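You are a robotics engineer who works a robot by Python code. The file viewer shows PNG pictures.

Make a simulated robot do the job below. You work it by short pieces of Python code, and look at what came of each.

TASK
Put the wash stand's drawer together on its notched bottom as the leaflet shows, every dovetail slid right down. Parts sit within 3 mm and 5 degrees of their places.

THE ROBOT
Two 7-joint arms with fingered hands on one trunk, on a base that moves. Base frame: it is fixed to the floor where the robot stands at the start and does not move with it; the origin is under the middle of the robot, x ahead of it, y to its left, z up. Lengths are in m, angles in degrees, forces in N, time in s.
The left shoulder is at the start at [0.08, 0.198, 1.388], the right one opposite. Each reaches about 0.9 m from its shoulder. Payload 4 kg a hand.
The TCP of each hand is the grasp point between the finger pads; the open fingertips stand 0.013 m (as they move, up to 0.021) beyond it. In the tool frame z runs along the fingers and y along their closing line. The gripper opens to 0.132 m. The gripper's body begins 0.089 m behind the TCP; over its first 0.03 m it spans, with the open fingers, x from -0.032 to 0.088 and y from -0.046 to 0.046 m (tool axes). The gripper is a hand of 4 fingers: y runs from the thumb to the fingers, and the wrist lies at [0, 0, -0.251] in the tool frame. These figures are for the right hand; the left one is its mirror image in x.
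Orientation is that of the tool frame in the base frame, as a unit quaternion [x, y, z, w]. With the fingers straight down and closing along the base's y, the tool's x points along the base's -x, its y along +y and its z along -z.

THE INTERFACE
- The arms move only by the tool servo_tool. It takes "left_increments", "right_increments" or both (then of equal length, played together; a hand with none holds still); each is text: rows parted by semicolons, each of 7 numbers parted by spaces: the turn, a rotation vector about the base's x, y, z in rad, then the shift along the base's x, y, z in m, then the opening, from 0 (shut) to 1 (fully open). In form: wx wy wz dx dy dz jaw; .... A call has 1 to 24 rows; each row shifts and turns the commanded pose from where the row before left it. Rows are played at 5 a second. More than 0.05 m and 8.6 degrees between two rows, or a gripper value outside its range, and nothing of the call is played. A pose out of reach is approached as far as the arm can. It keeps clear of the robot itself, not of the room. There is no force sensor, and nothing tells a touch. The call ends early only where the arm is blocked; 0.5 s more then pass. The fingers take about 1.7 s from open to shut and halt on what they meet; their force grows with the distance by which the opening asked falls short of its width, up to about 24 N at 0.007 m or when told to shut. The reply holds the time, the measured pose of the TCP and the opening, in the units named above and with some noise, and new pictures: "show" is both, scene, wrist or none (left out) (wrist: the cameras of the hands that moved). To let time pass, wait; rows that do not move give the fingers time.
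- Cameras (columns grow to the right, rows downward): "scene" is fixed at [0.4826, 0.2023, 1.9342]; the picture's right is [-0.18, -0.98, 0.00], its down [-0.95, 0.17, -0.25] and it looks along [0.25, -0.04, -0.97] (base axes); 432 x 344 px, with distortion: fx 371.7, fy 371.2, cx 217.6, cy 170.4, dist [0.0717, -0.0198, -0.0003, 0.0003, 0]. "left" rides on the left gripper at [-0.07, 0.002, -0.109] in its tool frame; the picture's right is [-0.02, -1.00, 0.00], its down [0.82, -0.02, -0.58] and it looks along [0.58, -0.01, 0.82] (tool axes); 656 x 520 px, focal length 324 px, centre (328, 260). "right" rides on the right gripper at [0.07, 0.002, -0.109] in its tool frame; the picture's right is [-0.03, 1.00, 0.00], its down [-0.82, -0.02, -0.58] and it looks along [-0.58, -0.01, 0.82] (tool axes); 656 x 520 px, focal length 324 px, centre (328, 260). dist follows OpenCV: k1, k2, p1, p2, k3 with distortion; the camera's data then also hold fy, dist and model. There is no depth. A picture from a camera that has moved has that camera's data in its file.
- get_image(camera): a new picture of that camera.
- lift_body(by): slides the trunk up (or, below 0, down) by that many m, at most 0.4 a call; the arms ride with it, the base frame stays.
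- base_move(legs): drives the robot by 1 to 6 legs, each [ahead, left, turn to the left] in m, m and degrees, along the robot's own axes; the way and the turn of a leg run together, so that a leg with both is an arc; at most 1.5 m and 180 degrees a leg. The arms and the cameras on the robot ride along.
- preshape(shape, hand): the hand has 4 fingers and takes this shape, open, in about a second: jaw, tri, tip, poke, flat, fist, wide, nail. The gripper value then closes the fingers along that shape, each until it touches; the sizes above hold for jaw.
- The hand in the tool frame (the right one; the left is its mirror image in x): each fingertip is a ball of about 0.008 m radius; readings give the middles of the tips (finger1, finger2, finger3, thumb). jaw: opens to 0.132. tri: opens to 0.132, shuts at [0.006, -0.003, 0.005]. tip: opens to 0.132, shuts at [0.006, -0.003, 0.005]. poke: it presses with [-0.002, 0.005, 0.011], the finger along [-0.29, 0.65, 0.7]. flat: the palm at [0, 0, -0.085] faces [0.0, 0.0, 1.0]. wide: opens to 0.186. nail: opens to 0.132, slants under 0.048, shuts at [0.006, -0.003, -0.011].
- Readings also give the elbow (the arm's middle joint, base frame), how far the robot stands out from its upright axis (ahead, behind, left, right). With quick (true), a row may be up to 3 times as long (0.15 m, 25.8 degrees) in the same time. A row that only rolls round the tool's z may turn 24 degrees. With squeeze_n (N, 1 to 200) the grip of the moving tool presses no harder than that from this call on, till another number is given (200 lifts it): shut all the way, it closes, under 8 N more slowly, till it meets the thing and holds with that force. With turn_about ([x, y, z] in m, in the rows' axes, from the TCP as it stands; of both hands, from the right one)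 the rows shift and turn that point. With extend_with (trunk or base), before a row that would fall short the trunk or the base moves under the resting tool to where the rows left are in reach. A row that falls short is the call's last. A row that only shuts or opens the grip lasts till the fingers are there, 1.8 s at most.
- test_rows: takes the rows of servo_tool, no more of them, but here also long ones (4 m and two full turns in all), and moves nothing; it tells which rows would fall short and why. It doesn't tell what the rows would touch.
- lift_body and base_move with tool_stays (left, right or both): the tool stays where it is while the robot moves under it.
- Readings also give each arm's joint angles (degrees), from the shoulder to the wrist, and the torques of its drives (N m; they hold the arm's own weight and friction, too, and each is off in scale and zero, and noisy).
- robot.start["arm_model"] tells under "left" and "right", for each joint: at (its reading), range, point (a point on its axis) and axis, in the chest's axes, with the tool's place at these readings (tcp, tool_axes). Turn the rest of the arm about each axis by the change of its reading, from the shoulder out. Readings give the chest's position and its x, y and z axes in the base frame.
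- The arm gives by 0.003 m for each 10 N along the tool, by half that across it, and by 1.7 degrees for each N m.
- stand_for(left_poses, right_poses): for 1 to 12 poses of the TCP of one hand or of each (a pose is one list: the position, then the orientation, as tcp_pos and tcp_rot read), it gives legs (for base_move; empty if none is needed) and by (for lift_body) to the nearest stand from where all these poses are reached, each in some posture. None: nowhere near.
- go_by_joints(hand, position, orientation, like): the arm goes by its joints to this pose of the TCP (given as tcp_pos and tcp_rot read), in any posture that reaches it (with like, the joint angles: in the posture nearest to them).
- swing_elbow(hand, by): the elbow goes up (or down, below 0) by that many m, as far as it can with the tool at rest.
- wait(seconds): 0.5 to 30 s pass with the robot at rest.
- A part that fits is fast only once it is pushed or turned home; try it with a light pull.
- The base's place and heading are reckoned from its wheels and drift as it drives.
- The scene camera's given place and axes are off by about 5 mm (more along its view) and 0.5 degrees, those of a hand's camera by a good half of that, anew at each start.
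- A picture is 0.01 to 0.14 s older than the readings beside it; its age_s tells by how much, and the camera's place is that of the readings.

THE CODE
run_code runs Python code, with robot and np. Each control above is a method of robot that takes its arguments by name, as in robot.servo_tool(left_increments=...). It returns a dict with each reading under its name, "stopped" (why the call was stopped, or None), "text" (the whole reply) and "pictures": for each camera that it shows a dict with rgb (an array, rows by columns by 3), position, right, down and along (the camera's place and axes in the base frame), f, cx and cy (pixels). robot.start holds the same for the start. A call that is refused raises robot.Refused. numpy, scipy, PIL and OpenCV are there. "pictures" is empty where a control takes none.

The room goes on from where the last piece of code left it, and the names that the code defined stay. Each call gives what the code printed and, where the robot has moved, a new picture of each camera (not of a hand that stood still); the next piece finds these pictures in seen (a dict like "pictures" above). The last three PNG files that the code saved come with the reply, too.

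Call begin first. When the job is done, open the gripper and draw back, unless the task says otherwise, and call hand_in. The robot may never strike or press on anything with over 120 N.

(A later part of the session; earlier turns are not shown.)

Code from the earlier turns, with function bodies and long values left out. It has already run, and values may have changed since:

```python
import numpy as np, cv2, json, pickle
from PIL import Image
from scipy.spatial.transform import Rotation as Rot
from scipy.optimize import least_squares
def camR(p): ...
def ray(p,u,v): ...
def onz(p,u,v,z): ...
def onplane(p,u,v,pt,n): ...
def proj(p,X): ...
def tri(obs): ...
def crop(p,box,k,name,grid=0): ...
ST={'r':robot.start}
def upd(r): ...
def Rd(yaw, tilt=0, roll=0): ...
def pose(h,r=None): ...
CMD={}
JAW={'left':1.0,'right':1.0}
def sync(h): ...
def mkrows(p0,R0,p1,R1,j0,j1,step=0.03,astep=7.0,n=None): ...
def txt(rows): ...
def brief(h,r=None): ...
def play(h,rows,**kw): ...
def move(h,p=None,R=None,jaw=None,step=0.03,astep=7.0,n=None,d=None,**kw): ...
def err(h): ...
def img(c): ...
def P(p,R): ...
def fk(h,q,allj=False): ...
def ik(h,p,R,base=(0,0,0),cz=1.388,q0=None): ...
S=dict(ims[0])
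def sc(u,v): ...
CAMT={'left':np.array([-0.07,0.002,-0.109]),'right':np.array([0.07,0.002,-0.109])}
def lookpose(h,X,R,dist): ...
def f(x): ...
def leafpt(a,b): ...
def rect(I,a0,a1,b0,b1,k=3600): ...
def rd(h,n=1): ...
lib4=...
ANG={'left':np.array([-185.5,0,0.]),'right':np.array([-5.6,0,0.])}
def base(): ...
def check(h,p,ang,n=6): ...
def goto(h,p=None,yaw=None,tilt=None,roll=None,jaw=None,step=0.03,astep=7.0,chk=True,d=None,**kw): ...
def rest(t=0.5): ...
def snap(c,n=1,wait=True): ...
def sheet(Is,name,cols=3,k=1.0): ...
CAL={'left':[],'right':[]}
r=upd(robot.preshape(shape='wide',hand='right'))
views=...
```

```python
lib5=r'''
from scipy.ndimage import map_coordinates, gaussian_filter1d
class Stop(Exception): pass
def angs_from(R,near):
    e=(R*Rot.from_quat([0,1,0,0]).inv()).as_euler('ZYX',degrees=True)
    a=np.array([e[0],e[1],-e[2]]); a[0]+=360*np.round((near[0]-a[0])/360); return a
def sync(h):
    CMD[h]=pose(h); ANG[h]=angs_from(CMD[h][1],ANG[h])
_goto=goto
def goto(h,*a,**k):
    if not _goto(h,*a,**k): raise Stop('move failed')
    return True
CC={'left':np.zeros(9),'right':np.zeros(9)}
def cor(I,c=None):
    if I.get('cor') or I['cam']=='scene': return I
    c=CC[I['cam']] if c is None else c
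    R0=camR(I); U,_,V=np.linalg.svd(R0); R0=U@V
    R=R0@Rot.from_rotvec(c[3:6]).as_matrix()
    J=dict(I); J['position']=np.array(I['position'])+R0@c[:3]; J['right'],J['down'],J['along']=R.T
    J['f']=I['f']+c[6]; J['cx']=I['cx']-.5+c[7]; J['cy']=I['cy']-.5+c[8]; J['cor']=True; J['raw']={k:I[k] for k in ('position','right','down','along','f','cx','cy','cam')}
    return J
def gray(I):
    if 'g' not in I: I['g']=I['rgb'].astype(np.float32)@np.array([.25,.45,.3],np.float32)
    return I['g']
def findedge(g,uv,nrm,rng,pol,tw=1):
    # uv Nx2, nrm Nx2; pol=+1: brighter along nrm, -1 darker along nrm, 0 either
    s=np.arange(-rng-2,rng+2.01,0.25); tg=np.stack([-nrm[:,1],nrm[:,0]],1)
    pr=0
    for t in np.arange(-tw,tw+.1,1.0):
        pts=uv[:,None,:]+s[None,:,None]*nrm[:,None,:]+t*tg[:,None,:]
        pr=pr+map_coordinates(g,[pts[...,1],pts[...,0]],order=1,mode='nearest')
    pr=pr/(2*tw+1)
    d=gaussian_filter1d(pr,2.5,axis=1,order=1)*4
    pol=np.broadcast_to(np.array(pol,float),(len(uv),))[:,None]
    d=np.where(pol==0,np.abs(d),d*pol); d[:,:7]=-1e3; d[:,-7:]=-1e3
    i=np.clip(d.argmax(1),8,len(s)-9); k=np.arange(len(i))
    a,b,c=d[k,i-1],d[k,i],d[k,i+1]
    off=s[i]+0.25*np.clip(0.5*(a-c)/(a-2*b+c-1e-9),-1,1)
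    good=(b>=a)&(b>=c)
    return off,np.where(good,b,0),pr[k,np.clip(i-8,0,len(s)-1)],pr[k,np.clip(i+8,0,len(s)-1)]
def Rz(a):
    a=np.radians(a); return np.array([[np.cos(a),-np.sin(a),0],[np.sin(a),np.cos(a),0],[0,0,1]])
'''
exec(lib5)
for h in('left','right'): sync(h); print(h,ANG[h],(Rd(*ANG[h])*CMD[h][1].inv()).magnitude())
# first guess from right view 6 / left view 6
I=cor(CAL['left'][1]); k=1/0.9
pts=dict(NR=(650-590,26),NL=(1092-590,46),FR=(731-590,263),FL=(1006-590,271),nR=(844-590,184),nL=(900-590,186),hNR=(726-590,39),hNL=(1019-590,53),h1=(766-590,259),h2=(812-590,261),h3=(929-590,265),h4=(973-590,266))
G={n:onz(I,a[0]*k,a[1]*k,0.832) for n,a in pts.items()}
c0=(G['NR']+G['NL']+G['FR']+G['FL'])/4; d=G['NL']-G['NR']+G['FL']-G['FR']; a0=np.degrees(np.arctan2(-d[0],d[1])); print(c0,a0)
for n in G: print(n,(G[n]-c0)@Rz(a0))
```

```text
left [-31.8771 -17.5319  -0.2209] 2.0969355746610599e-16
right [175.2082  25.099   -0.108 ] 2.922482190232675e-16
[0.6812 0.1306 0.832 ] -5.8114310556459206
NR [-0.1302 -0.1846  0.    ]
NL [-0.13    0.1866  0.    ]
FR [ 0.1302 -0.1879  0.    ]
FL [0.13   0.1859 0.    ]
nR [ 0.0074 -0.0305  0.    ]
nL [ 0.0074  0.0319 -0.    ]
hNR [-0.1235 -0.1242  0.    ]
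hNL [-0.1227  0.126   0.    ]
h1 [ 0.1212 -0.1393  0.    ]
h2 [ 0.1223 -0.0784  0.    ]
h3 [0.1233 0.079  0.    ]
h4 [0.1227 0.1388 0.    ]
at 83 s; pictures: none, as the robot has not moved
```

```python
# bottom params: cx,cy,z,yaw, hx, hy, nx, ny, holex, hy0,hy1,hy2, r, rollx, pitchy
B=np.array([0.6812,0.1306,0.832,-5.8,0.13,0.186,0.0074,0.031,0.1228,0.125,0.079,0.139,0.0044,0,0])
def bot_samples(B):
    hx,hy,nx,ny,ox,y0,y1,y2,r=B[4:13]
    poly=[(-hx,-hy),(hx,-hy),(hx,-ny),(nx,-ny),(nx,ny),(hx,ny),(hx,hy),(-hx,hy)]
    ns=[30,18,14,7,14,18,30,40]
    Pn=[];Nn=[];K=[]
    for i in range(8):
        a=np.array(poly[i]);b=np.array(poly[(i+1)%8]); t=(b-a)/np.linalg.norm(b-a)
        for s in np.linspace(0.07,0.93,ns[i]): Pn.append(a+(b-a)*s); Nn.append([t[1],-t[0]]); K.append(0)
    for c in [(-ox,-y0),(-ox,y0),(ox,-y2),(ox,-y1),(ox,y1),(ox,y2)]:
        for a in np.arange(12)*np.pi/6:
            e=np.array([np.cos(a),np.sin(a)]); Pn.append(np.array(c)+r*e); Nn.append(-e); K.append(1)
    Pn=np.c_[np.array(Pn),np.zeros(len(Pn))]; Nn=np.c_[np.array(Nn),np.zeros(len(Nn))]
    R=Rz(B[3])@Rot.from_rotvec([B[13],B[14],0]).as_matrix()
    return Pn@R.T+B[:3],Nn@R.T,np.array(K)
def fmask(Is):
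    m=np.max([gray(i) for i in Is],0); sd=np.min([gray(i) for i in Is],0)
    return m
def measure(I,X,N,rng):
    T=np.cross([0,0,1],N)
    uv=proj(I,X); t=proj(I,X+T*1e-4)-uv; t/=np.linalg.norm(t,axis=1)[:,None]; n=np.stack([-t[:,1],t[:,0]],1)
    sg=np.sign(np.sum((proj(I,X+N*1e-4)-uv)*n,1)); n*=sg[:,None]
    off,st,a,b=findedge(gray(I),uv,n,rng,-1,0)
    u,v=uv.T
    ok=(u>6)&(u<650)&(v>6)&(v<465)&(st>10)&(a>125)&~((v>175)&((u<60+(v-175)*0.55)|(u>596-(v-175)*0.55)))
    return uv+off[:,None]*n,n,ok
for h in CAL:
    for I in CAL[h]: gray(I)
allI=CAL['left']+CAL['right']
x=np.r_[B,np.zeros(18)]
for it,rng in enumerate([10,6,4,2,2]):
    X,N,K=bot_samples(x[:15]); M=[]
    for I in allI:
        c=x[15:24] if I['cam']=='left' else x[24:33]
        m,n,ok=measure(cor(I,c),X,N,rng)
        if rng>3: ok&=K==0
        M.append((m,n,ok))
    def res(x,split=False):
        X,N,K=bot_samples(x[:15]); out=[]
        for I,(m,n,ok) in zip(allI,M):
            c=x[15:24] if I['cam']=='left' else x[24:33]
            out.append(np.sum((proj(cor(I,c),X[ok])-m[ok])*n[ok],1))
        if split: return out
        return np.r_[np.concatenate(out),x[21:24]*0.5,x[30:33]*0.5,(x[8:13]-B[8:13])*100]
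    o=least_squares(res,x,loss='soft_l1',f_scale=0.3,x_scale='jac'); x=o.x
    print(rng,[ (len(r),round(float(np.median(np.abs(r))),2)) for r in res(x,True)])
print(x[:15]); print(x[15:24]); print(x[24:33])
```

```text
10 [(85, 0.41), (171, 0.43), (124, 1.72), (96, 0.2), (88, 0.12), (110, 1.09), (146, 0.28), (96, 0.37), (87, 3.35), (74, 0.39), (157, 0.39), (125, 1.25), (91, 0.5), (139, 0.54), (138, 0.56), (133, 0.51), (113, 0.72), (122, 0.53)]
6 [(85, 0.44), (171, 0.46), (126, 1.69), (94, 0.22), (88, 0.09), (110, 1.04), (145, 0.33), (88, 0.34), (94, 3.33), (81, 0.24), (168, 0.45), (128, 1.19), (94, 0.52), (139, 0.56), (137, 0.56), (133, 0.46), (114, 0.75), (123, 0.65)]
4 [(85, 0.46), (171, 0.42), (123, 1.69), (94, 0.27), (88, 0.1), (110, 1.03), (145, 0.34), (87, 0.53), (77, 0.69), (81, 0.22), (171, 0.46), (128, 1.2), (94, 0.48), (139, 0.51), (137, 0.51), (133, 0.47), (114, 0.74), (123, 0.62)]
2 [(121, 0.4), (243, 0.32), (124, 1.23), (140, 0.36), (124, 0.14), (151, 0.74), (205, 0.46), (104, 1.07), (56, 0.49), (117, 0.18), (234, 0.37), (167, 1.1), (116, 0.55), (193, 0.49), (197, 0.46), (193, 0.51), (157, 0.85), (168, 0.58)]
2 [(121, 0.33), (243, 0.26), (104, 1.02), (142, 0.38), (124, 0.16), (155, 0.73), (204, 0.48), (104, 1.23), (54, 0.44), (117, 0.17), (234, 0.34), (173, 1.02), (129, 0.65), (204, 0.46), (197, 0.46), (193, 0.54), (160, 0.86), (172, 0.57)]
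[ 0.6846  0.1282  0.8295 -5.1623  0.1303  0.1858  0.0076  0.0314  0.1224  0.125   0.0786  0.1385  0.0041 -0.0012 -0.0043]
[ 0.0001 -0.0002  0.0041 -0.0021  0.0033 -0.0176 -0.0265  2.2535 -0.2646]
[-0.0017 -0.0013 -0.0022 -0.0052  0.0028 -0.0129  4.4734 -1.4542  3.6451]
at 83 s; pictures: none, as the robot has not moved
```

```python
B=x[:15].copy(); B[13:15]=0
Dv=np.zeros((len(allI),6)); 
for i,I in enumerate(allI): Dv[i]=x[15:21] if I['cam']=='left' else x[24:30]
INT=np.zeros((2,3))
from scipy.sparse import lil_matrix
def unpack(y):
    Bb=B.copy(); Bb[4]=y[0]; Bb[6:13]=y[1:8]; return Bb,y[8:14].reshape(2,3),y[14:].reshape(-1,6)
y=np.r_[B[4],B[6:13],INT.ravel(),Dv.ravel()]
for it,rng in enumerate([8,4,2,2]):
    Bb,INT,Dv=unpack(y); X,N,K=bot_samples(Bb); M=[]
    for i,I in enumerate(allI):
        m,n,ok=measure(cor(I,np.r_[Dv[i],INT[i//9]]),X,N,rng)
        if rng>3: ok&=K==0
        M.append((m,n,ok))
    def res(y,split=False):
        Bb,INT,Dv=unpack(y); X,N,K=bot_samples(Bb); out=[]
        for i,(I,(m,n,ok)) in enumerate(zip(allI,M)):
            out.append(np.sum((proj(cor(I,np.r_[Dv[i],INT[i//9]]),X[ok])-m[ok])*n[ok],1))
        if split: return out
        return np.r_[np.concatenate(out),INT.ravel()*0.1,(Bb[8:13]-B[8:13])*100,Dv.ravel()*5]
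    o=least_squares(res,y,loss='soft_l1',f_scale=0.2,x_scale='jac',max_nfev=15); y=o.x
    print(rng,[ (len(r),round(float(np.median(np.abs(r))),2)) for r in res(y,True)])
Bb,INT,Dv=unpack(y); print(Bb); print(INT)
for i,I in enumerate(allI):
    h=I['cam']; print(h,np.round(Dv[i,:3]*1000,1),np.round(np.degrees(Dv[i,3:]),2),I['read'][h+'_joint angles'])
```

```text
8 [(84, 0.21), (171, 0.22), (125, 0.13), (94, 0.2), (89, 0.16), (110, 0.17), (145, 0.17), (88, 1.14), (85, 0.24), (82, 0.33), (171, 1.62), (129, 0.5), (94, 1.11), (138, 0.53), (140, 1.79), (135, 0.93), (115, 0.57), (123, 1.3)]
4 [(85, 0.11), (171, 0.14), (126, 0.13), (94, 0.13), (88, 0.1), (110, 0.1), (145, 0.11), (87, 0.1), (95, 0.1), (82, 0.1), (162, 0.15), (126, 0.15), (88, 0.12), (139, 0.12), (138, 0.07), (134, 0.16), (79, 0.21), (123, 0.22)]
2 [(121, 0.08), (243, 0.11), (185, 0.06), (142, 0.08), (124, 0.07), (158, 0.06), (205, 0.09), (106, 0.08), (146, 0.09), (117, 0.1), (243, 0.1), (174, 0.08), (141, 0.06), (211, 0.1), (197, 0.08), (193, 0.09), (111, 0.08), (176, 0.12)]
2 [(121, 0.08), (243, 0.11), (185, 0.07), (142, 0.07), (124, 0.08), (158, 0.06), (204, 0.09), (106, 0.08), (145, 0.09), (117, 0.1), (243, 0.1), (174, 0.08), (141, 0.05), (211, 0.1), (197, 0.07), (193, 0.09), (162, 0.08), (176, 0.12)]
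[ 0.6846  0.1282  0.8295 -5.1623  0.1301  0.1858  0.0075  0.0315  0.1224  0.1249  0.0787  0.1387  0.0042  0.      0.    ]
[[-0.3846 -0.0314 -0.4725]
 [-0.7749 -0.1623 -0.6083]]
left [-2.3  0.7  3.6] [ 0.09  0.35 -0.95] [-7.5, -55.8, 77.5, 87.9, 54.6, -140.7, -27.5]
left [-3.1  1.1  5. ] [ 0.1   0.27 -0.81] [-34.6, -67.6, 78.2, 108.0, 75.0, -164.8, 20.1]
left [-0.7 -0.3  3.6] [ 0.09  0.35 -0.77] [-17.2, -47.9, 66.8, 99.7, 75.2, -164.9, -41.9]
left [-2.2  0.1  4.2] [ 0.06  0.41 -0.85] [-8.5, -60.5, 78.2, 93.1, 56.7, -143.7, 20.8]
left [-2.2  0.5  5. ] [ 0.04  0.24 -0.85] [-13.5, -66.2, 90.6, 88.6, 60.6, -148.9, 75.0]
left [-0.9  0.4  3.7] [-0.    0.2  -0.95] [-2.3, -57.8, 68.2, 106.4, 59.8, -133.8, 101.2]
left [-1.8 -0.3  3.9] [-0.05  0.02 -0.96] [-26.6, -62.7, 51.0, 135.7, 27.3, -119.5, 153.3]
left [-1.4 -1.   4.5] [-0.09 -0.07 -0.89] [-30.0, -65.3, 28.5, 137.0, 10.7, -88.5, 147.6]
left [-4.3  1.   3.4] [ 0.09 -0.07 -0.95] [-12.8, -43.1, 44.5, 114.3, 30.9, -111.7, 138.5]
right [-2.1 -3.4  3.6] [ 0.16  0.44 -0.72] [-28.5, -46.8, 80.9, 80.4, 116.5, 152.0, 54.9]
right [-2.4 -4.2  4. ] [ 0.14  0.49 -0.73] [-52.6, -55.8, 88.2, 85.8, 105.7, 164.0, 68.3]
right [-3.3 -4.6  3.8] [ 0.07  0.43 -0.77] [-38.8, -48.0, 84.3, 75.0, 122.6, 144.9, 25.5]
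right [-1.  -2.3  3.3] [ 0.08  0.43 -0.78] [-35.5, -42.0, 70.2, 86.3, 116.3, 152.5, 105.9]
right [-1.9 -3.6  2.6] [ 0.24  0.44 -0.66] [-39.1, -49.6, 89.5, 73.5, 117.8, 150.3, -23.7]
right [-1.7 -2.6  2.8] [ 0.05  0.31 -0.74] [-45.8, -50.5, 88.2, 70.6, 112.1, 137.5, -56.8]
right [-0.9 -2.6  2.8] [ 0.05  0.31 -0.76] [-52.4, -60.8, 76.9, 105.2, 112.2, 125.5, -90.9]
right [-0.3 -4.6  3.2] [-0.11  0.18 -0.86] [-59.2, -59.9, 55.0, 110.6, 120.1, 108.1, -69.6]
right [-1.5 -2.6  3. ] [-0.03  0.25 -0.9 ] [-41.2, -41.3, 63.4, 92.0, 125.4, 115.9, -92.3]
at 83 s; pictures: none, as the robot has not moved
```

```python
B=Bb.copy()
def T4(R,p):
    T=np.eye(4); T[:3,:3]=R; T[:3,3]=p; return T
def X6(v): return T4(Rot.from_rotvec(v[3:6]).as_matrix(),v[:3])
def L6(T): return np.r_[T[:3,3],Rot.from_matrix(T[:3,:3]).as_rotvec()]
def camT(I):
    U,_,V=np.linalg.svd(camR(I)); return T4(U@V,I['position'])
inv=np.linalg.inv
TB=T4(Rz(B[3]),B[:3])
TRUE=[inv(TB)@camT(cor(I,np.r_[Dv[i],INT[i//9]])) for i,I in enumerate(allI)]  # camera in drawer frame
def hres(z,split=False):
    out=[]
    for i,I in enumerate(allI):
        j=i//9; Td=TB@X6(z[12+6*j:18+6*j]); Tt=TRUE[i].copy(); Tt[:3,3]*=1+z[24]
        Tp=inv(Td)@camT(I)@X6(z[6*j:6*j+6])
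        # compare at a point 0.2 m along view
        e=(Tp@[0,0,0.2,1]-Tt@[0,0,0.2,1])[:3]*1000
        w=np.degrees(Rot.from_matrix(Tp[:3,:3]@Tt[:3,:3].T).as_rotvec())
        out.append(np.r_[e,w])
    if split: return np.array(out)
    return np.r_[(np.array(out)*[1,1,1,8,8,8]).ravel(),(z[12:15]-z[18:21])*300]
o=least_squares(hres,np.zeros(25)); z=o.x
for k in range(4): print(np.round(z[6*k:6*k+3]*1000,2),np.round(np.degrees(z[6*k+3:6*k+6]),2))
print('scale',z[24]); print(np.round(hres(z,True),2))
# nominal mount from readings
for h in CAL:
    Ms=[L6(inv(T4(pose(h,I['read'])[1].as_matrix(),pose(h,I['read'])[0]))@camT(I)) for I in CAL[h]]
    print(h,np.mean(Ms,0),np.std(Ms,0))
```

```text
[-1.35  0.08  3.28] [ 0.04 -0.13 -0.2 ]
[-1.01 -2.47  0.65] [ 0.07  0.14 -0.3 ]
[-1.05 -0.78 -0.65] [-0.   -0.04 -0.78]
[0.48 1.02 1.46] [ 0.03 -0.05 -0.52]
scale 0.004840395755987176
[[-0.47  0.56 -0.54  0.05 -0.02 -0.11]
 [-0.07  0.75  0.18  0.04 -0.03  0.05]
 [-0.35 -1.07 -0.07 -0.08  0.04  0.03]
 [ 0.05  0.05  0.2  -0.02 -0.03 -0.06]
 [-0.07 -0.52  0.51  0.    0.11  0.04]
 [ 0.98  1.35 -0.45  0.01 -0.03 -0.04]
 [ 0.04  0.37 -0.37  0.09 -0.06  0.01]
 [-0.55 -0.2   0.86  0.   -0.1   0.09]
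 [ 0.31 -1.44 -0.5  -0.08  0.08  0.03]
 [ 0.3   0.36  0.46 -0.04 -0.04  0.01]
 [ 0.53 -0.71  1.08 -0.07 -0.01 -0.02]
 [-0.65  0.87  1.13 -0.01  0.08 -0.02]
 [-0.85  0.04 -0.5  -0.01  0.02 -0.03]
 [ 0.09  0.09 -0.18  0.13  0.01  0.06]
 [ 0.47 -0.89 -0.67 -0.04  0.04  0.06]
 [ 0.47  0.31 -0.87  0.09  0.04  0.05]
 [-0.66  0.15  0.15 -0.05 -0.12 -0.04]
 [ 0.44 -0.07 -0.42 -0.03 -0.04 -0.09]]
left [-0.0696  0.0014 -0.1082 -0.4791  0.4903 -1.5406] [0.0024 0.0016 0.0009 0.0014 0.0019 0.0014]
right [ 0.07    0.0019 -0.1096 -0.4776 -0.4894  1.5403] [0.0008 0.001  0.0011 0.0008 0.002  0.001 ]
at 83 s; pictures: none, as the robot has not moved
```

```python
for h in CAL:
    for I in CAL[h]:
        p,R=pose(h,I['read']); m=L6(inv(T4(R.as_matrix(),p))@camT(I)); print(h,np.round(m[:3]*1000,1),np.round(np.degrees(m[3:]),2))
for i in range(4):
    r=rest(); I=img('right'); print(r['right_tcp_pos'],I['position'],I['along'],I['age_s'])
for i in range(3):
    r=upd(robot.servo_tool(right_increments='0 0 0 0 0 0 1',show='wrist')); I=r['pictures']['right']; print(r['right_tcp_pos'],I['position'],I['along'])
```

```text
left [ -73.     2.5 -107.5] [-27.43  28.06 -88.15]
left [ -73.1    3.1 -107.9] [-27.53  28.23 -88.38]
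left [ -69.     4.9 -107.5] [-27.46  28.18 -88.27]
left [ -71.2    1.3 -107.2] [-27.42  28.13 -88.17]
left [ -71.1    0.5 -108.2] [-27.3   28.02 -88.37]
left [ -67.2    0.  -107.3] [-27.55  27.88 -88.2 ]
left [ -66.9    0.7 -109.4] [-27.54  28.01 -88.28]
left [ -67.1    0.5 -110.1] [-27.48  28.07 -88.32]
left [ -67.7   -0.6 -108.4] [-27.38  28.23 -88.28]
right [  70.1    2.4 -109.2] [-27.33 -27.98  88.21]
right [  69.9    0.8 -110.4] [-27.32 -27.97  88.21]
right [  71.3    2.3 -111.3] [-27.45 -27.82  88.24]
right [  71.1    0.6 -109.2] [-27.36 -28.03  88.38]
right [  69.6    3.1 -109.9] [-27.38 -28.22  88.18]
right [  70.3    3.4 -107.3] [-27.31 -28.1   88.21]
right [  69.6    0.7 -109.9] [-27.34 -28.14  88.3 ]
right [  68.7    1.6 -110.5] [-27.34 -27.97  88.25]
right [  69.6    2.4 -108.5] [-27.42 -28.16  88.29]
[0.7614, 0.0385, 0.9627] [0.7781 0.0349 1.0905] [-0.1761  0.0285 -0.984 ] 0.03
[0.7614, 0.0385, 0.9627] [0.778  0.0349 1.0905] [-0.176   0.0285 -0.984 ] 0.039
[0.7614, 0.0385, 0.9627] [0.7781 0.0349 1.0905] [-0.1761  0.0285 -0.984 ] 0.015
[0.7614, 0.0385, 0.9627] [0.7781 0.0349 1.0905] [-0.1761  0.0285 -0.984 ] 0.025
[0.7614, 0.0385, 0.9627] [0.7781 0.0349 1.0905] [-0.176   0.0285 -0.984 ]
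[0.7614, 0.0385, 0.9627] [0.7781 0.0349 1.0905] [-0.1761  0.0285 -0.984 ]
[0.7614, 0.0385, 0.9627] [0.7781 0.0349 1.0905] [-0.1761  0.0285 -0.984 ]
at 86 s; pictures: scene
```

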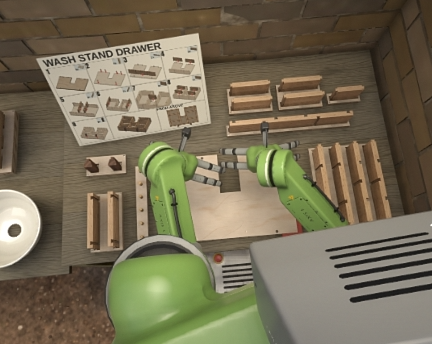

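```python
MR={};MP={}
for h in CAL:
    Ms=[inv(T4(pose(h,I['read'])[1].as_matrix(),pose(h,I['read'])[0]))@camT(I) for I in CAL[h]]
    MR[h]=Rot.from_matrix([m[:3,:3] for m in Ms]).mean().as_matrix()
def camT_tcp(I):
    h=I['cam']; T=camT(I); Rt=T[:3,:3]@MR[h].T
    T[:3,3]=np.array(I['read'][h+'_tcp_pos'])+Rt@CAMT[h]; return T
def hres2(z,w,split=False):
    out=[]
    for i,I in enumerate(allI):
        j=i//9; Td=TB@X6(z[12+6*j:18+6*j]); Tt=TRUE[i].copy(); Tt[:3,3]*=1+z[24]
        Tc=camT(I); Tc[:3,3]=(1-w)*Tc[:3,3]+w*camT_tcp(I)[:3,3]
        Tp=inv(Td)@Tc@X6(z[6*j:6*j+6])
        e=(Tp@[0,0,0.2,1]-Tt@[0,0,0.2,1])[:3]*1000
        ww=np.degrees(Rot.from_matrix(Tp[:3,:3]@Tt[:3,:3].T).as_rotvec())
        out.append(np.r_[e,ww])
    if split: return np.array(out)
    return np.r_[(np.array(out)*[1,1,1,8,8,8]).ravel(),(z[12:15]-z[18:21])*100]
for w in (0,0.5,1,1.5):
    z=least_squares(hres2,np.zeros(25),args=(w,)).x; e=hres2(z,w,True); print('w',w,e.std(0),'scale',z[24])
    for k in range(4): print('   ',np.round(z[6*k:6*k+3]*1000,2),np.round(np.degrees(z[6*k+3:6*k+6]),2))
for I in allI:
    print(I['cam'],np.round((camT(I)[:3,3]-camT_tcp(I)[:3,3])*1000,1),I['read']['chest position'],I['read']['chest axes'][2])
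```

```text
w 0 [0.4767 0.687  0.5942 0.0588 0.059  0.0543] scale 0.005237949878353898
    [-1.37 -0.24  3.92] [ 0.03 -0.14 -0.19]
    [-0.96 -2.16 -0.1 ] [ 0.07  0.13 -0.28]
    [-0.94 -0.81 -1.47] [-0.   -0.04 -0.79]
    [0.39 1.08 2.17] [ 0.04 -0.05 -0.55]
w 0.5 [0.3912 0.4126 0.4305 0.0578 0.0584 0.0539] scale 0.003189986173956992
    [-1.37  0.11  4.  ] [ 0.04 -0.1  -0.26]
    [-1.08 -2.28  0.63] [ 0.07  0.13 -0.27]
    [ 0.24 -0.06 -0.17] [-0.02 -0.04 -0.72]
    [0.99 0.96 1.81] [ 0.04 -0.05 -0.56]
w 1 [0.526  0.4827 0.5885 0.0573 0.0583 0.0536] scale 0.0011443986042437625
    [-1.36  0.45  4.09] [ 0.04 -0.07 -0.33]
    [-1.2  -2.4   1.36] [ 0.07  0.12 -0.25]
    [1.42 0.7  1.13] [-0.03 -0.04 -0.64]
    [1.58 0.85 1.45] [ 0.04 -0.06 -0.58]
w 1.5 [0.773  0.813  0.9143 0.0574 0.0585 0.0533] scale -0.0008988114253179614
    [-1.35  0.79  4.17] [ 0.04 -0.04 -0.4 ]
    [-1.32 -2.53  2.09] [ 0.07  0.11 -0.24]
    [2.59 1.46 2.43] [-0.04 -0.04 -0.57]
    [2.17 0.73 1.09] [ 0.04 -0.06 -0.59]
left [-3.  -0.3 -1.6] [0.3684, 0.0893, 1.3828] [0.0007, -0.0001, 1.0]
left [-2.9 -0.6 -0.9] [0.3695, 0.089, 1.3795] [0.0005, 0.0, 1.0]
left [-1.4 -2.7 -1.4] [0.3683, 0.0885, 1.3808] [0.0009, -0.0001, 1.0]
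left [-1.4 -0.3 -1.7] [0.3681, 0.0886, 1.3812] [0.0007, -0.0001, 1.0]
left [-1.8 -1.2 -1. ] [0.3686, 0.0884, 1.3731] [0.0007, -0.0001, 1.0]
left [-2.5  0.7 -2.4] [0.3689, 0.0893, 1.3674] [0.0006, 0.0, 1.0]
left [-3.  -0.9 -1.2] [0.3671, 0.0894, 1.3674] [0.0004, 0.0001, 1.0]
left [-3.1 -1.2 -0.5] [0.3669, 0.0896, 1.3674] [0.0002, 0.0002, 1.0]
left [-2.1 -2.8 -1.5] [0.369, 0.0899, 1.3698] [0.0007, -0.0001, 1.0]
right [-0.1  0.5  0.1] [0.369, 0.0897, 1.3724] [0.0008, 0.0002, 1.0]
right [-0.1 -1.1  1.3] [0.3682, 0.0903, 1.3765] [0.0005, 0.0002, 1.0]
right [-1.6 -0.3  2.2] [0.369, 0.0901, 1.3799] [0.0007, 0.0002, 1.0]
right [-1.8 -0.1  0.2] [0.3688, 0.0897, 1.3848] [0.0007, 0.0002, 1.0]
right [-0.8  0.8  1. ] [0.3673, 0.0898, 1.38] [0.0007, 0.0002, 1.0]
right [-0.5 -1.4 -1.6] [0.3687, 0.0896, 1.3797] [0.0007, 0.0002, 1.0]
right [-0.8  1.6  0.6] [0.3689, 0.0891, 1.363] [0.0004, 0.0, 1.0]
right [-1.7  0.4  0.6] [0.3675, 0.09, 1.3648] [0.0003, -0.0001, 1.0]
right [-0.5 -0.3 -0.6] [0.3693, 0.0894, 1.3667] [0.0008, 0.0003, 1.0]
at 86 s; pictures: none, as the robot has not moved
```

```python
z5=least_squares(hres2,np.zeros(25),args=(0.5,)).x; z1=least_squares(hres2,np.zeros(25),args=(1.0,)).x
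HS=('left','right')
TD5={h:TB@X6(z5[12+6*j:18+6*j]) for j,h in enumerate(HS)}; MC5={h:X6(z5[6*j:6*j+6]) for j,h in enumerate(HS)}
zz=(z1[12:18]+z1[18:24])/2; zz[3:5]=0; TD=TB@X6(zz); DYAW=np.degrees(np.arctan2(TD[1,0],TD[0,0])); print(TD,DYAW)
MOUNT={h:T4(MR[h],CAMT[h])@X6(z1[6*j:6*j+6]) for j,h in enumerate(HS)}
lib6=r'''
def D2B(p): return TD[:3,:3]@np.array(p,float)+TD[:3,3]
def B2D(p): return TD[:3,:3].T@(np.array(p,float)-TD[:3,3])
def setT(J,T):
    J['position']=T[:3,3].copy(); J['right'],J['down'],J['along']=T[:3,:3].T.copy(); return J
def toD(I):
    h=I['cam']; Tc=camT(I); Tc[:3,3]=0.5*Tc[:3,3]+0.5*camT_tcp(I)[:3,3]
    T=inv(TD5[h])@Tc@MC5[h]; T[:3,3]/=1.002
    J=dict(I); setT(J,T); J['prior']=T; J['f']=323.0; J['cx']=327.4; J['cy']=259.0; J['cor']=True; gray(J); return J
def look(h,n=2,wait=True): return toD(snap(h,n,wait))
def gd(h,p=None,yaw=None,tilt=None,roll=None,d=None,**k):
    return goto(h,None if p is None else D2B(p),None if yaw is None else yaw+DYAW,tilt,roll,d=None if d is None else TD[:3,:3]@np.array(d,float),**k)
def pD(h): return B2D(pose(h)[0])
def cD(h): return B2D(CMD[h][0])
def st(h):
    r=ST['r']; a=angs_from(pose(h)[1],ANG[h])-[DYAW,0,0]
    print('%s t=%.1f D=%s ang=%s err=%s w=%.1f q=%s el=%s'%(h,r['t'],np.round(pD(h)*1000,1),np.round(a,1),np.round((pD(h)-cD(h))*1000,1),r[h+'_width']*1000,r[h+'_joint angles'],np.round(B2D(r[h+'_elbow']),2)))
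def tcpT(J): return camT(J)@inv(MOUNT[J['cam']])
def ortho(J,x0,x1,y0,y1,z,k=5000):
    # picture of the plane z: up = +x, right = -y
    H=int((x1-x0)*k); W=int((y1-y0)*k)
    yy,xx=np.meshgrid(y1-(np.arange(W)+.5)/k,x1-(np.arange(H)+.5)/k)
    uv=proj(J,np.c_[xx.ravel(),yy.ravel(),np.full(xx.size,z)]).astype(np.float32).reshape(H,W,2)
    return cv2.remap(J['rgb'],uv[...,0],uv[...,1],cv2.INTER_CUBIC)
'''
exec(lib6)
r=upd(robot.swing_elbow(hand='left',by=0.07)); sync('left'); st('left')
gd('right',[0.05,-0.25,0.17],90,0,0); st('right')
gd('left',[0.08,0.17,0.15],-90,0,0); st('left')
Sd=dict(S)
for n,a,zz_ in [('dow0',(569,947),0.85),('dow5',(561,685),0.85),('back1a',(360,775),0.9),('back1b',(358,990),0.9),('back2a',(440,767),.9),('back2b',(440,985),.9),('k1',(350,655),.9),('k2',(447,645),.9),('w1a',(1275,578),.9),('w1b',(1328,905),.9),('w4a',(1492,560),.9),('w4b',(1556,885),.9),('fa',(922,490),.9),('fb',(1410,450),.9),('d1',(925,335),.9),('d1b',(1080,325),.9),('d4',(1135,380),.9),('d4b',(1297,368),.9),('s',(1340,355),.9),('sb',(1455,346),.9),('NL',(690,970),.83),('FR',(1143,596),.83)]:
    print(n,B2D(onz(S,a[0]/4-.5,a[1]/4-.5,zz_)))
```

```text
[[ 0.9949  0.1006  0.      0.6861]
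 [-0.1006  0.9949  0.      0.1288]
 [ 0.      0.      1.      0.8308]
 [ 0.      0.      0.      1.    ]] -5.7721988145971554
left t=87.2 D=[ 66.9 117.7 145. ] ang=[-26.1 -17.5  -0.1] err=[0. 0. 0.] w=184.4 q=[5.9, -58.2, 73.5, 96.5, 49.6, -119.2, 100.5] el=[-0.3   0.12  0.31]
right t=90.5 D=[  49.4 -248.7  166.2] ang=[90.  -0.2 -0.2] err=[-0.6  1.3 -3.8] w=185.3 q=[-3.7, -47.7, 77.4, 85.6, 114.5, 154.5, -61.7] el=[-0.24 -0.27  0.32]
STOPPED stopped in row 2 (left hand): the arm was blocked (arm near the robot's body); the commanded pose is now the measured one
t: 91.9
left_tcp_pos: [0.7647, 0.2394, 0.9762]
left_tcp_rot: [0.279, 0.948, -0.042, 0.147]
left_width: 0.1844
left_shape: wide
left_fingertips: [[-0.0181, 0.1021, -0.0124], [0.0179, 0.1015, -0.0124], [0.0183, -0.1023, -0.012], [-0.019, -0.1001, -0.0141]]
left_joint angles: [6.2, -48.8, 62.9, 104.8, 57.0, -130.6, 107.6]
left_joint torques: [0.21, 2.71, 8.36, 6.24, 0.35, 0.26, 0.07]
left_elbow: [0.4
Traceback (most recent call last):
  File "code19", line 35, in <module>
    gd('left',[0.08,0.17,0.15],-90,0,0); st('left')
    ~~^^^^^^^^^^^^^^^^^^^^^^^^^^^^^^^^^
Stop: move failed
at 92 s; pictures: scene, right
```

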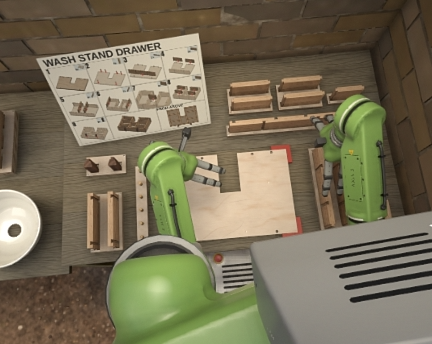

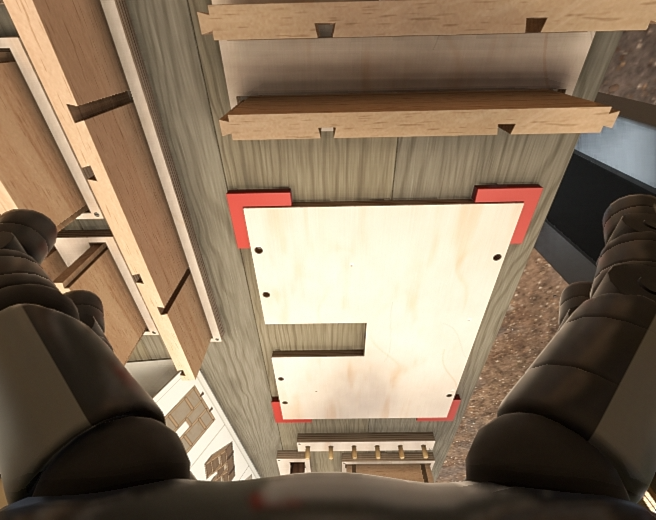

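```python
print(ST['r']['text'])
for t in ['0 0 0 0.05 0 0 1','0 0 0 0 0.05 0 1','0 0 0 0 0 0.05 1','0 0 -0.8 0 0 0 1','0 0.3 0 0 0 0 1']:
    print(t,robot.test_rows(left_increments=t)['text'])
print(fk('left',ST['r']['left_joint angles'],True))
```

```text
t: 91.9
left_tcp_pos: [0.7647, 0.2394, 0.9762]
left_tcp_rot: [0.279, 0.948, -0.042, 0.147]
left_width: 0.1844
left_shape: wide
left_fingertips: [[-0.0181, 0.1021, -0.0124], [0.0179, 0.1015, -0.0124], [0.0183, -0.1023, -0.012], [-0.019, -0.1001, -0.0141]]
left_joint angles: [6.2, -48.8, 62.9, 104.8, 57.0, -130.6, 107.6]
left_joint torques: [0.21, 2.71, 8.36, 6.24, 0.35, 0.26, 0.07]
left_elbow: [0.4143, 0.2783, 1.103]
right_tcp_pos: [0.7105, -0.1232, 0.9972]
right_tcp_rot: [-0.671, 0.741, 0.001, 0.0]
right_width: 0.1853
right_shape: wide
right_fingertips: [[0.0173, 0.1017, -0.0117], [-0.0182, 0.101, -0.0126], [-0.0177, -0.1018, -0.0121], [0.0179, -0.1007, -0.0142]]
right_joint angles: [-3.8, -53.4, 88.7, 80.5, 113.0, 156.2, -63.2]
right_joint torques: [-0.89, 3.71, 14.35, 5.56, 0.0, -0.16, 0.03]
right_elbow: [0.4183, -0.1128, 1.1478]
left joints allow a turn about the tool's z of: [310.0, -50.0]
trunk travel left (down, up): [-0.774, 0.066]
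robot x, y, heading: [0.3668, 0.0886, -5.8]
stands out: [0.474, 0.275, 0.303, 0.275]
chest position: [0.3682, 0.0895, 1.3643]
chest axes: [[0.9952, -0.0978, -0.0004], [0.0978, 0.9952, 0.0], [0.0004, -0.0001, 1.0]]
stopped in row 2 (left hand): the arm was blocked (arm near the robot's body); the commanded pose is now the measured one
0 0 0 0.05 0 0 1 every row is in reach
left fingertips at the last pose, as now bent (base frame): [[0.882, 0.318, 0.994], [0.853, 0.337, 0.983], [0.743, 0.165, 0.982], [0.773, 0.148, 0.995]]
0 0 0 0 0.05 0 1 every row is in reach
left fingertips at the last pose, as now bent (base frame): [[0.832, 0.368, 0.994], [0.803, 0.387, 0.983], [0.693, 0.215, 0.982], [0.723, 0.198, 0.995]]
0 0 0 0 0 0.05 1 every row is in reach
left fingertips at the last pose, as now bent (base frame): [[0.832, 0.318, 1.044], [0.803, 0.337, 1.033], [0.693, 0.165, 1.032], [0.723, 0.148, 1.045]]
0 0 -0.8 0 0 0 1 every row is in reach
left fingertips at the last pose, as now bent (base frame): [[0.868, 0.247, 0.994], [0.861, 0.281, 0.983], [0.661, 0.24, 0.982], [0.67, 0.207, 0.995]]
0 0.3 0 0 0 0 1 every row is in reach
left fingertips at the last pose, as now bent (base frame): [[0.834, 0.318, 0.973], [0.803, 0.337, 0.971], [0.698, 0.165, 1.003], [0.73, 0.148, 1.007]]
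(array([ 0.3794,  0.1888, -0.3877]), array([[-0.8477,  0.4554,  0.2721],
       [ 0.4355,  0.8903, -0.1332],
       [-0.3029,  0.0056, -0.953 ]]), [array([0.078 , 0.197 , 0.1004]), array([0.0781, 0.1971, 0.0003]), array([-0.0473,  0.1835, -0.1105]), array([ 0.0283,  0.1917, -0.2644]), array([ 0.1306,  0.2029, -0.2487]), array([ 0.311 ,  0.2223, -0.1481]), array([ 0.33  ,  0.213 , -0.2148])])
at 92 s; pictures: scene
```

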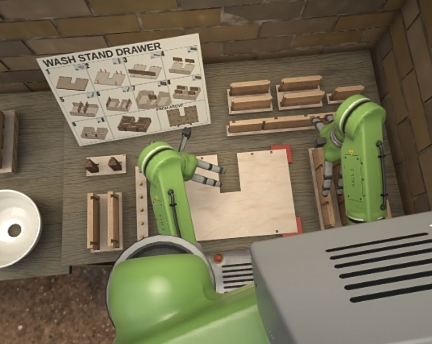

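```python
gd('left',d=[0.06,0,0.0]); st('left')
gd('left',yaw=-90,tilt=0,roll=0); st('left')
```

```text
left t=93.0 D=[128.2 118.3 146.6] ang=[-27.  -17.6  -0.1] err=[1.2 0.4 1.2] w=184.4 q=[4.8, -37.7, 65.8, 90.0, 55.7, -129.1, 107.7] el=[-0.22  0.13  0.27]
left t=96.0 D=[127.1 118.7 145.8] ang=[-89.7  -0.2  -0.3] err=[0.  0.7 0.4] w=184.4 q=[-1.2, -29.1, 74.6, 67.5, 60.7, -148.3, 61.7] el=[-0.17  0.13  0.31]
at 96 s; pictures: scene, left
```

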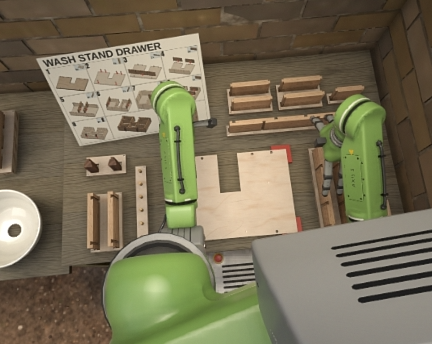

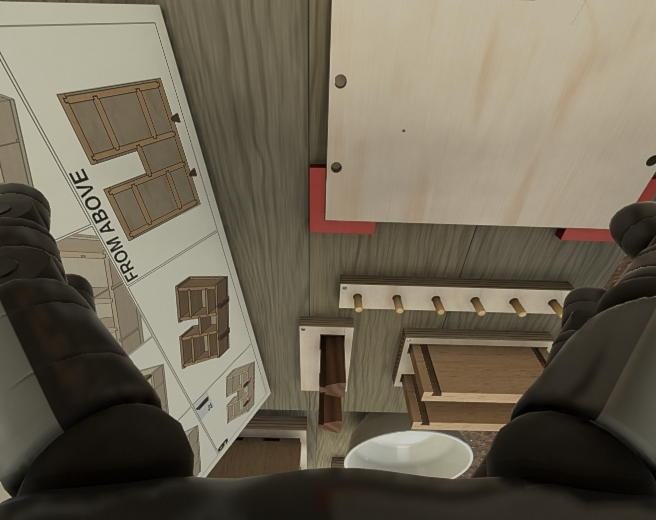

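```python
def trows(h,*legs):
    p0,R0=CMD[h]; a0=ANG[h].copy(); rows=[]
    for p,y,t,ro in legs:
        p1=D2B(p); a1=np.array([y+DYAW,t,ro]); n=max(1,int(np.ceil(np.abs(a1-a0).max()/45))); Rp=Rd(*a0)
        for s in np.linspace(0,1,n+1)[1:]:
            Rn=Rd(*(a0+(a1-a0)*s)); rows.append(list((Rn*Rp.inv()).as_rotvec())+list((p1-p0)/n)+[JAW[h]]); Rp=Rn
        p0,a0=p1,a1
    return robot.test_rows(**{h+'_increments':txt(rows)})['text']
print(trows('left',([0.0,0.27,0.1],-90,0,0),([-0.115,0.27,0.04],-90,0,0)))
print(trows('left',([0.066,0.117,0.145],-26,-17,0),([0.08,0.17,0.15],-90,0,0)))
for n,a,zz_ in [('dow0',(569,947),0.85),('dow5',(561,685),0.85),('back1a',(360,775),0.9),('back1b',(358,990),0.9),('back2a',(440,767),.9),('back2b',(440,985),.9),('k1',(350,655),.9),('k2',(447,645),.9),('w1a',(1275,578),.9),('w1b',(1328,905),.9),('w4a',(1492,560),.9),('w4b',(1556,885),.9),('fa',(922,490),.9),('fb',(1410,450),.9),('d1',(925,335),.9),('d1b',(1080,325),.9),('d4',(1135,380),.9),('d4b',(1297,368),.9),('s',(1340,355),.9),('sb',(1455,346),.9),('NL',(690,970),.83),('FR',(1143,596),.83)]:
    print(n,B2D(onz(S,a[0]/4-.5,a[1]/4-.5,zz_)))
print(B2D([0.3668,0.0886,0]))
```

```text
every row is in reach
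left fingertips at the last pose, as now bent (base frame): [[0.699, 0.381, 0.883], [0.703, 0.417, 0.883], [0.5, 0.438, 0.883], [0.498, 0.401, 0.885]]
left hand would fall short: row 3 (row 3: the arm would meet the robot's body; short by 0.025 m and 30.0 degrees; another posture of the arm reaches the last pose; with extend_with the robot looks for a place from which the rows are in reach)
left fingertips at the last pose, as now bent (base frame): [[0.883, 0.262, 0.993], [0.887, 0.298, 0.993], [0.684, 0.319, 0.993], [0.682, 0.282, 0.995]]
dow0 [-0.1064  0.2627  0.0192]
dow5 [0.0885 0.2639 0.0192]
back1a [0.0203 0.3953 0.0692]
back1b [-0.128   0.3947  0.0692]
back2a [0.0216 0.34   0.0692]
back2b [-0.1293  0.3401  0.0692]
k1 [0.1087 0.4031 0.0692]
k2 [0.1109 0.3346 0.0692]
w1a [ 0.1148 -0.2668  0.0692]
w1b [-0.1229 -0.2679  0.0692]
w4a [ 0.1157 -0.4237  0.0692]
w4b [-0.1204 -0.4234  0.0692]
fa [ 0.2039 -0.0167  0.0692]
fb [ 0.2058 -0.3795  0.0692]
d1 [ 0.3293 -0.0298  0.0692]
d1b [ 0.328  -0.1482  0.0692]
d4 [ 0.2793 -0.1845  0.0692]
d4b [ 0.2787 -0.3066  0.0692]
s [ 0.2865 -0.34    0.0692]
sb [ 0.2862 -0.426   0.0692]
NL [-0.1282  0.1795 -0.0008]
FR [ 0.1303 -0.1849 -0.0008]
[-0.3137 -0.0721 -0.8308]
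at 96 s; pictures: scene
```

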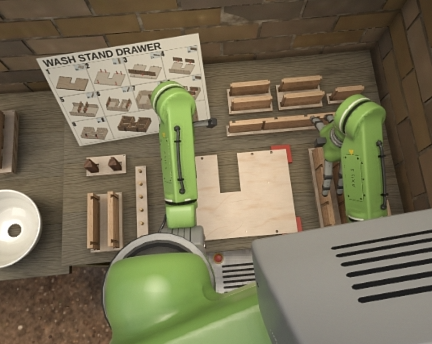

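```python
lib7=r'''
def check(h,p,ang,n=6):
    p0,R0=CMD[h]; a0=ANG[h]; a1=np.array(ang); p1=np.array(p); rows=[]
    if np.linalg.norm(p1-p0)<0.012 and np.abs(a1-a0).max()<3: return 0,None
    n=max(1,int(np.ceil(np.abs(a1-a0).max()/30))); Rp=Rd(*a0)
    for s in np.linspace(0,1,n+1)[1:]:
        Rn=Rd(*(a0+(a1-a0)*s)); rows.append(list((Rn*Rp.inv()).as_rotvec())+list((p1-p0)/n)+[JAW[h]]); Rp=Rn
    t=robot.test_rows(**{h+'_increments':txt(rows)})['text']
    if t.startswith('every row is in reach'): return 0,None
    print(t.split('\n')[0]); return 99,np.zeros(1)
'''
exec(lib7)
SV={}
gd('right',[0.08,-0.30,0.17],180,30,0); SV['w1']=look('right'); st('right')
gd('right',[-0.03,-0.31,0.17],180,30,0); SV['w2']=look('right'); st('right')
gd('right',[0.20,-0.28,0.16],180,30,0); SV['c1']=look('right'); st('right')
gd('right',[0.20,-0.10,0.16],180,30,0); SV['c2']=look('right'); st('right')
sheet([SV[k] for k in('w1','w2','c1','c2')],'a.png',2,1.4)
```

```text
right hand would fall short: row 4 (row 4: the arm would meet the robot's body; short by 0.002 m and 4.0 degrees; another posture of the arm reaches the last pose; with extend_with the robot looks for a place from which the rows are in reach)
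NOT REACHABLE right [ 0.7355 -0.1777  1.0008] [174.2278  30.       0.    ] 99 [0.]
Traceback (most recent call last):
  File "code23", line 15, in <module>
    gd('right',[0.08,-0.30,0.17],180,30,0); SV['w1']=look('right'); st('right')
    ~~^^^^^^^^^^^^^^^^^^^^^^^^^^^^^^^^^^^^
Stop: move failed
at 96 s; pictures: scene
```

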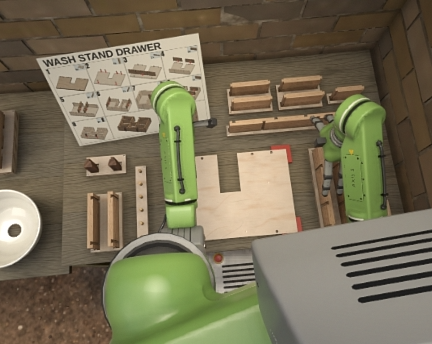

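```python
gd('right',[0.20,-0.28,0.16],180,30,0); SV['c1']=look('right'); st('right')
gd('right',[0.20,-0.10,0.16],180,30,0); SV['c2']=look('right'); st('right')
gd('right',[0.14,-0.30,0.15],180,15,0); SV['w1']=look('right'); st('right')
gd('right',[0.14,-0.28,0.15],90,0,0); gd('right',[0.16,-0.28,0.14],0,0,0); SV['c3']=look('right'); st('right')
sheet([SV[k] for k in('c1','c2','w1','c3')],'a.png',2,1.4)
```

```text
right t=100.3 D=[ 198.9 -277.   155.6] ang=[180.1  30.1  -0.3] err=[-1.1  3.  -4.4] w=185.3 q=[1.8, -39.8, 69.5, 82.0, 150.7, 98.0, -121.4] el=[-0.23 -0.27  0.3 ]
right t=103.1 D=[ 197.7 -100.   157.6] ang=[180.1  30.1  -0.1] err=[-2.3 -0.  -2.4] w=185.3 q=[-29.1, -28.8, 67.1, 73.8, 133.4, 103.1, -95.2] el=[-0.19 -0.24  0.29]
right t=105.6 D=[ 137.8 -298.   146.1] ang=[179.9  15.1  -0. ] err=[-2.2  2.  -3.9] w=185.3 q=[5.7, -43.9, 78.2, 77.2, 141.1, 118.9, -135.3] el=[-0.23 -0.27  0.31]
right t=112.4 D=[ 158.  -281.4  136.9] ang=[ 0.  0. -0.] err=[-2.  -1.4 -3.1] w=185.3 q=[2.0, -15.1, 57.0, 72.1, 117.4, 150.9, 25.6] el=[-0.14 -0.27  0.3 ]
at 112 s; pictures: scene, right, a.png
```

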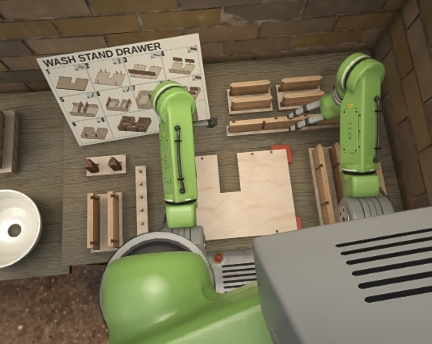

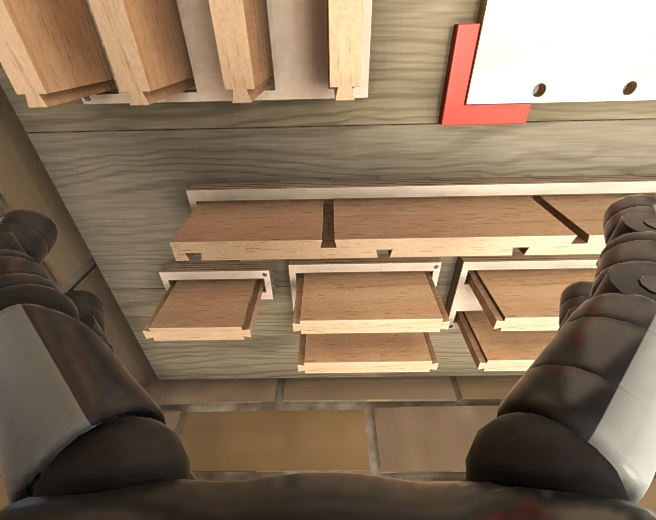

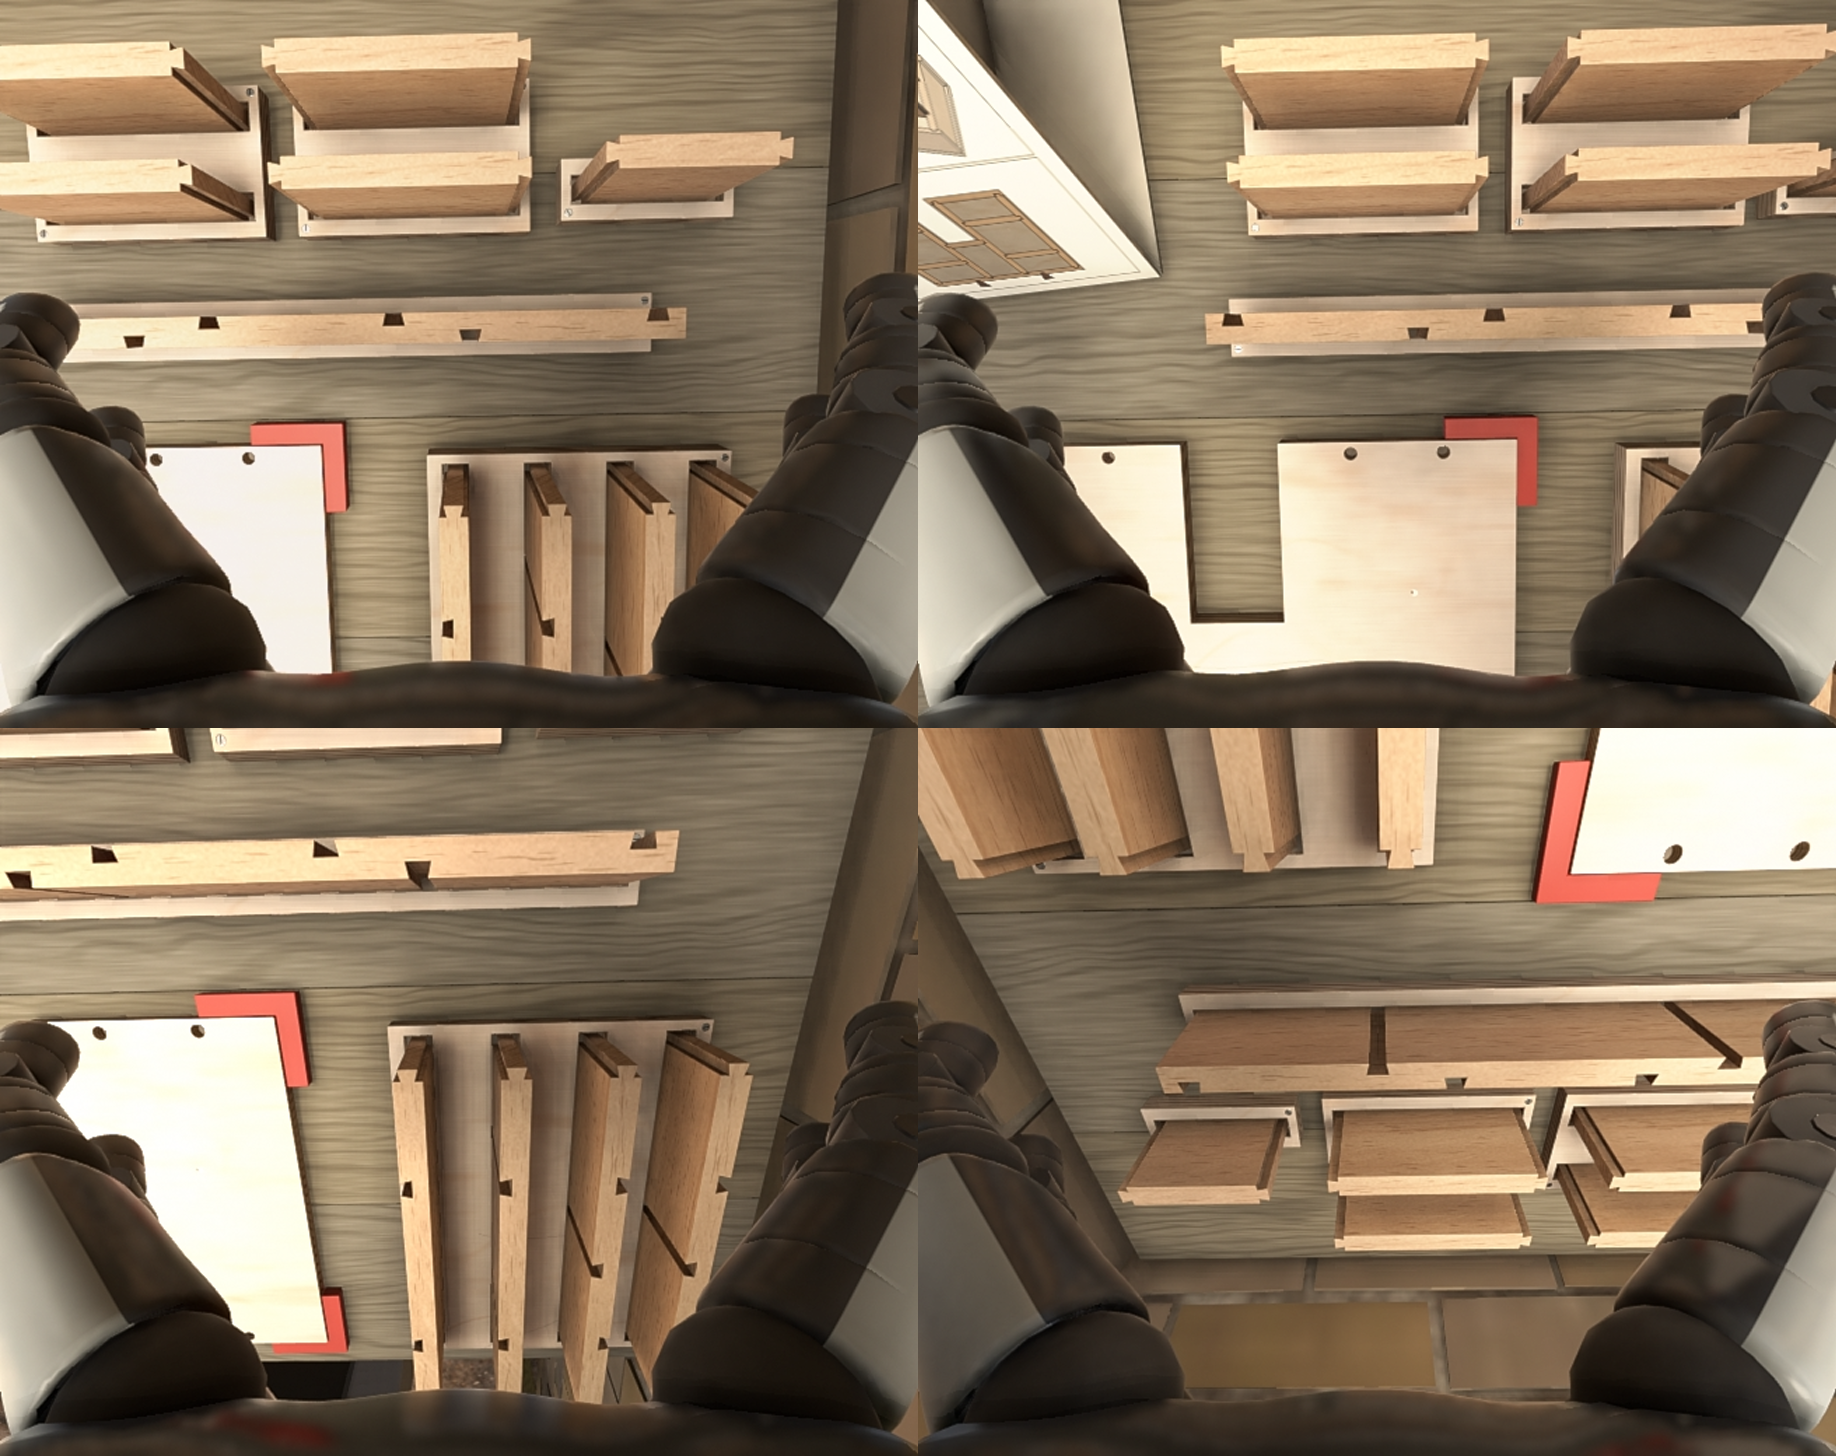

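```python
k=1.4
print(tri([(SV['c1'],686/k,308/k),(SV['w1'],680/k,(830-728)/k),(SV['c3'],(1162-918)/k,(1092-728)/k)]))
print(tri([(SV['c1'],518/k,152/k),(SV['c2'],(1817-918)/k,143/k)]))
print(tri([(SV['c1'],440/k,518/k),(SV['w1'],393/k,(1082-728)/k),(SV['c3'],(1421-918)/k,(849-728)/k)]))
print(tri([(SV['c1'],427/k,455/k),(SV['w1'],387/k,(1026-728)/k),(SV['c3'],(1432-918)/k,(864-728)/k)]))
print(tri([(SV['c1'],347/k,424/k),(SV['w1'],297/k,(993-728)/k),(SV['c3'],(1537-918)/k,(902-728)/k)]))
```

```text
(array([ 0.2117, -0.3863,  0.0633]), [0.0008, 0.0007, 0.0005])
(array([ 0.2849, -0.3052,  0.0643]), [0.0002, 0.0002])
(array([ 0.109 , -0.2648,  0.0638]), [0.0003, 0.0005, 0.0003])
(array([ 0.1231, -0.2539,  0.0026]), [0.0003, 0.0003, 0.0001])
(array([ 0.1427, -0.2009, -0.0024]), [0.0015, 0.0008, 0.0022])
at 112 s; pictures: none, as the robot has not moved
```

```python
def orthog(J,x0,x1,y0,y1,z,k=10000,g=0.01):
    o=ortho(J,x0,x1,y0,y1,z,k).copy()
    for x in np.arange(np.ceil(x0/g),x1/g)*g:
        Y=int((x1-x)*k); cv2.line(o,(0,Y),(14,Y),(0,255,255),1); cv2.putText(o,'%d'%round(x*1000),(16,Y+4),0,0.45,(0,255,255),1)
    for y in np.arange(np.ceil(y0/g),y1/g)*g:
        X=int((y1-y)*k); cv2.line(o,(X,0),(X,14),(0,255,255),1); cv2.putText(o,'%d'%round(y*1000),(X-16,28),0,0.45,(0,255,255),1)
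    return o
def save(im,name): Image.fromarray(im).save(name)
a=orthog(SV['c1'],0.185,0.225,-0.395,-0.225,0.064)
b=orthog(SV['c1'],0.26,0.30,-0.435,-0.265,0.064)
c=orthog(SV['c3'],0.09,0.13,-0.42,-0.25,0.064)
save(np.vstack([a,b[:,:a.shape[1]],c[:,:a.shape[1]]]) if a.shape[1]<=min(b.shape[1],c.shape[1]) else np.vstack([x[:,:1690] for x in(a,b,c)]),'a.png')
crop(SV['c1'],(0,10,240,180),7,'b.png')
crop(SV['c3'],(0,0,380,130),5,'c.png')
```

```text
at 112 s; pictures: a.png, b.png, c.png
```

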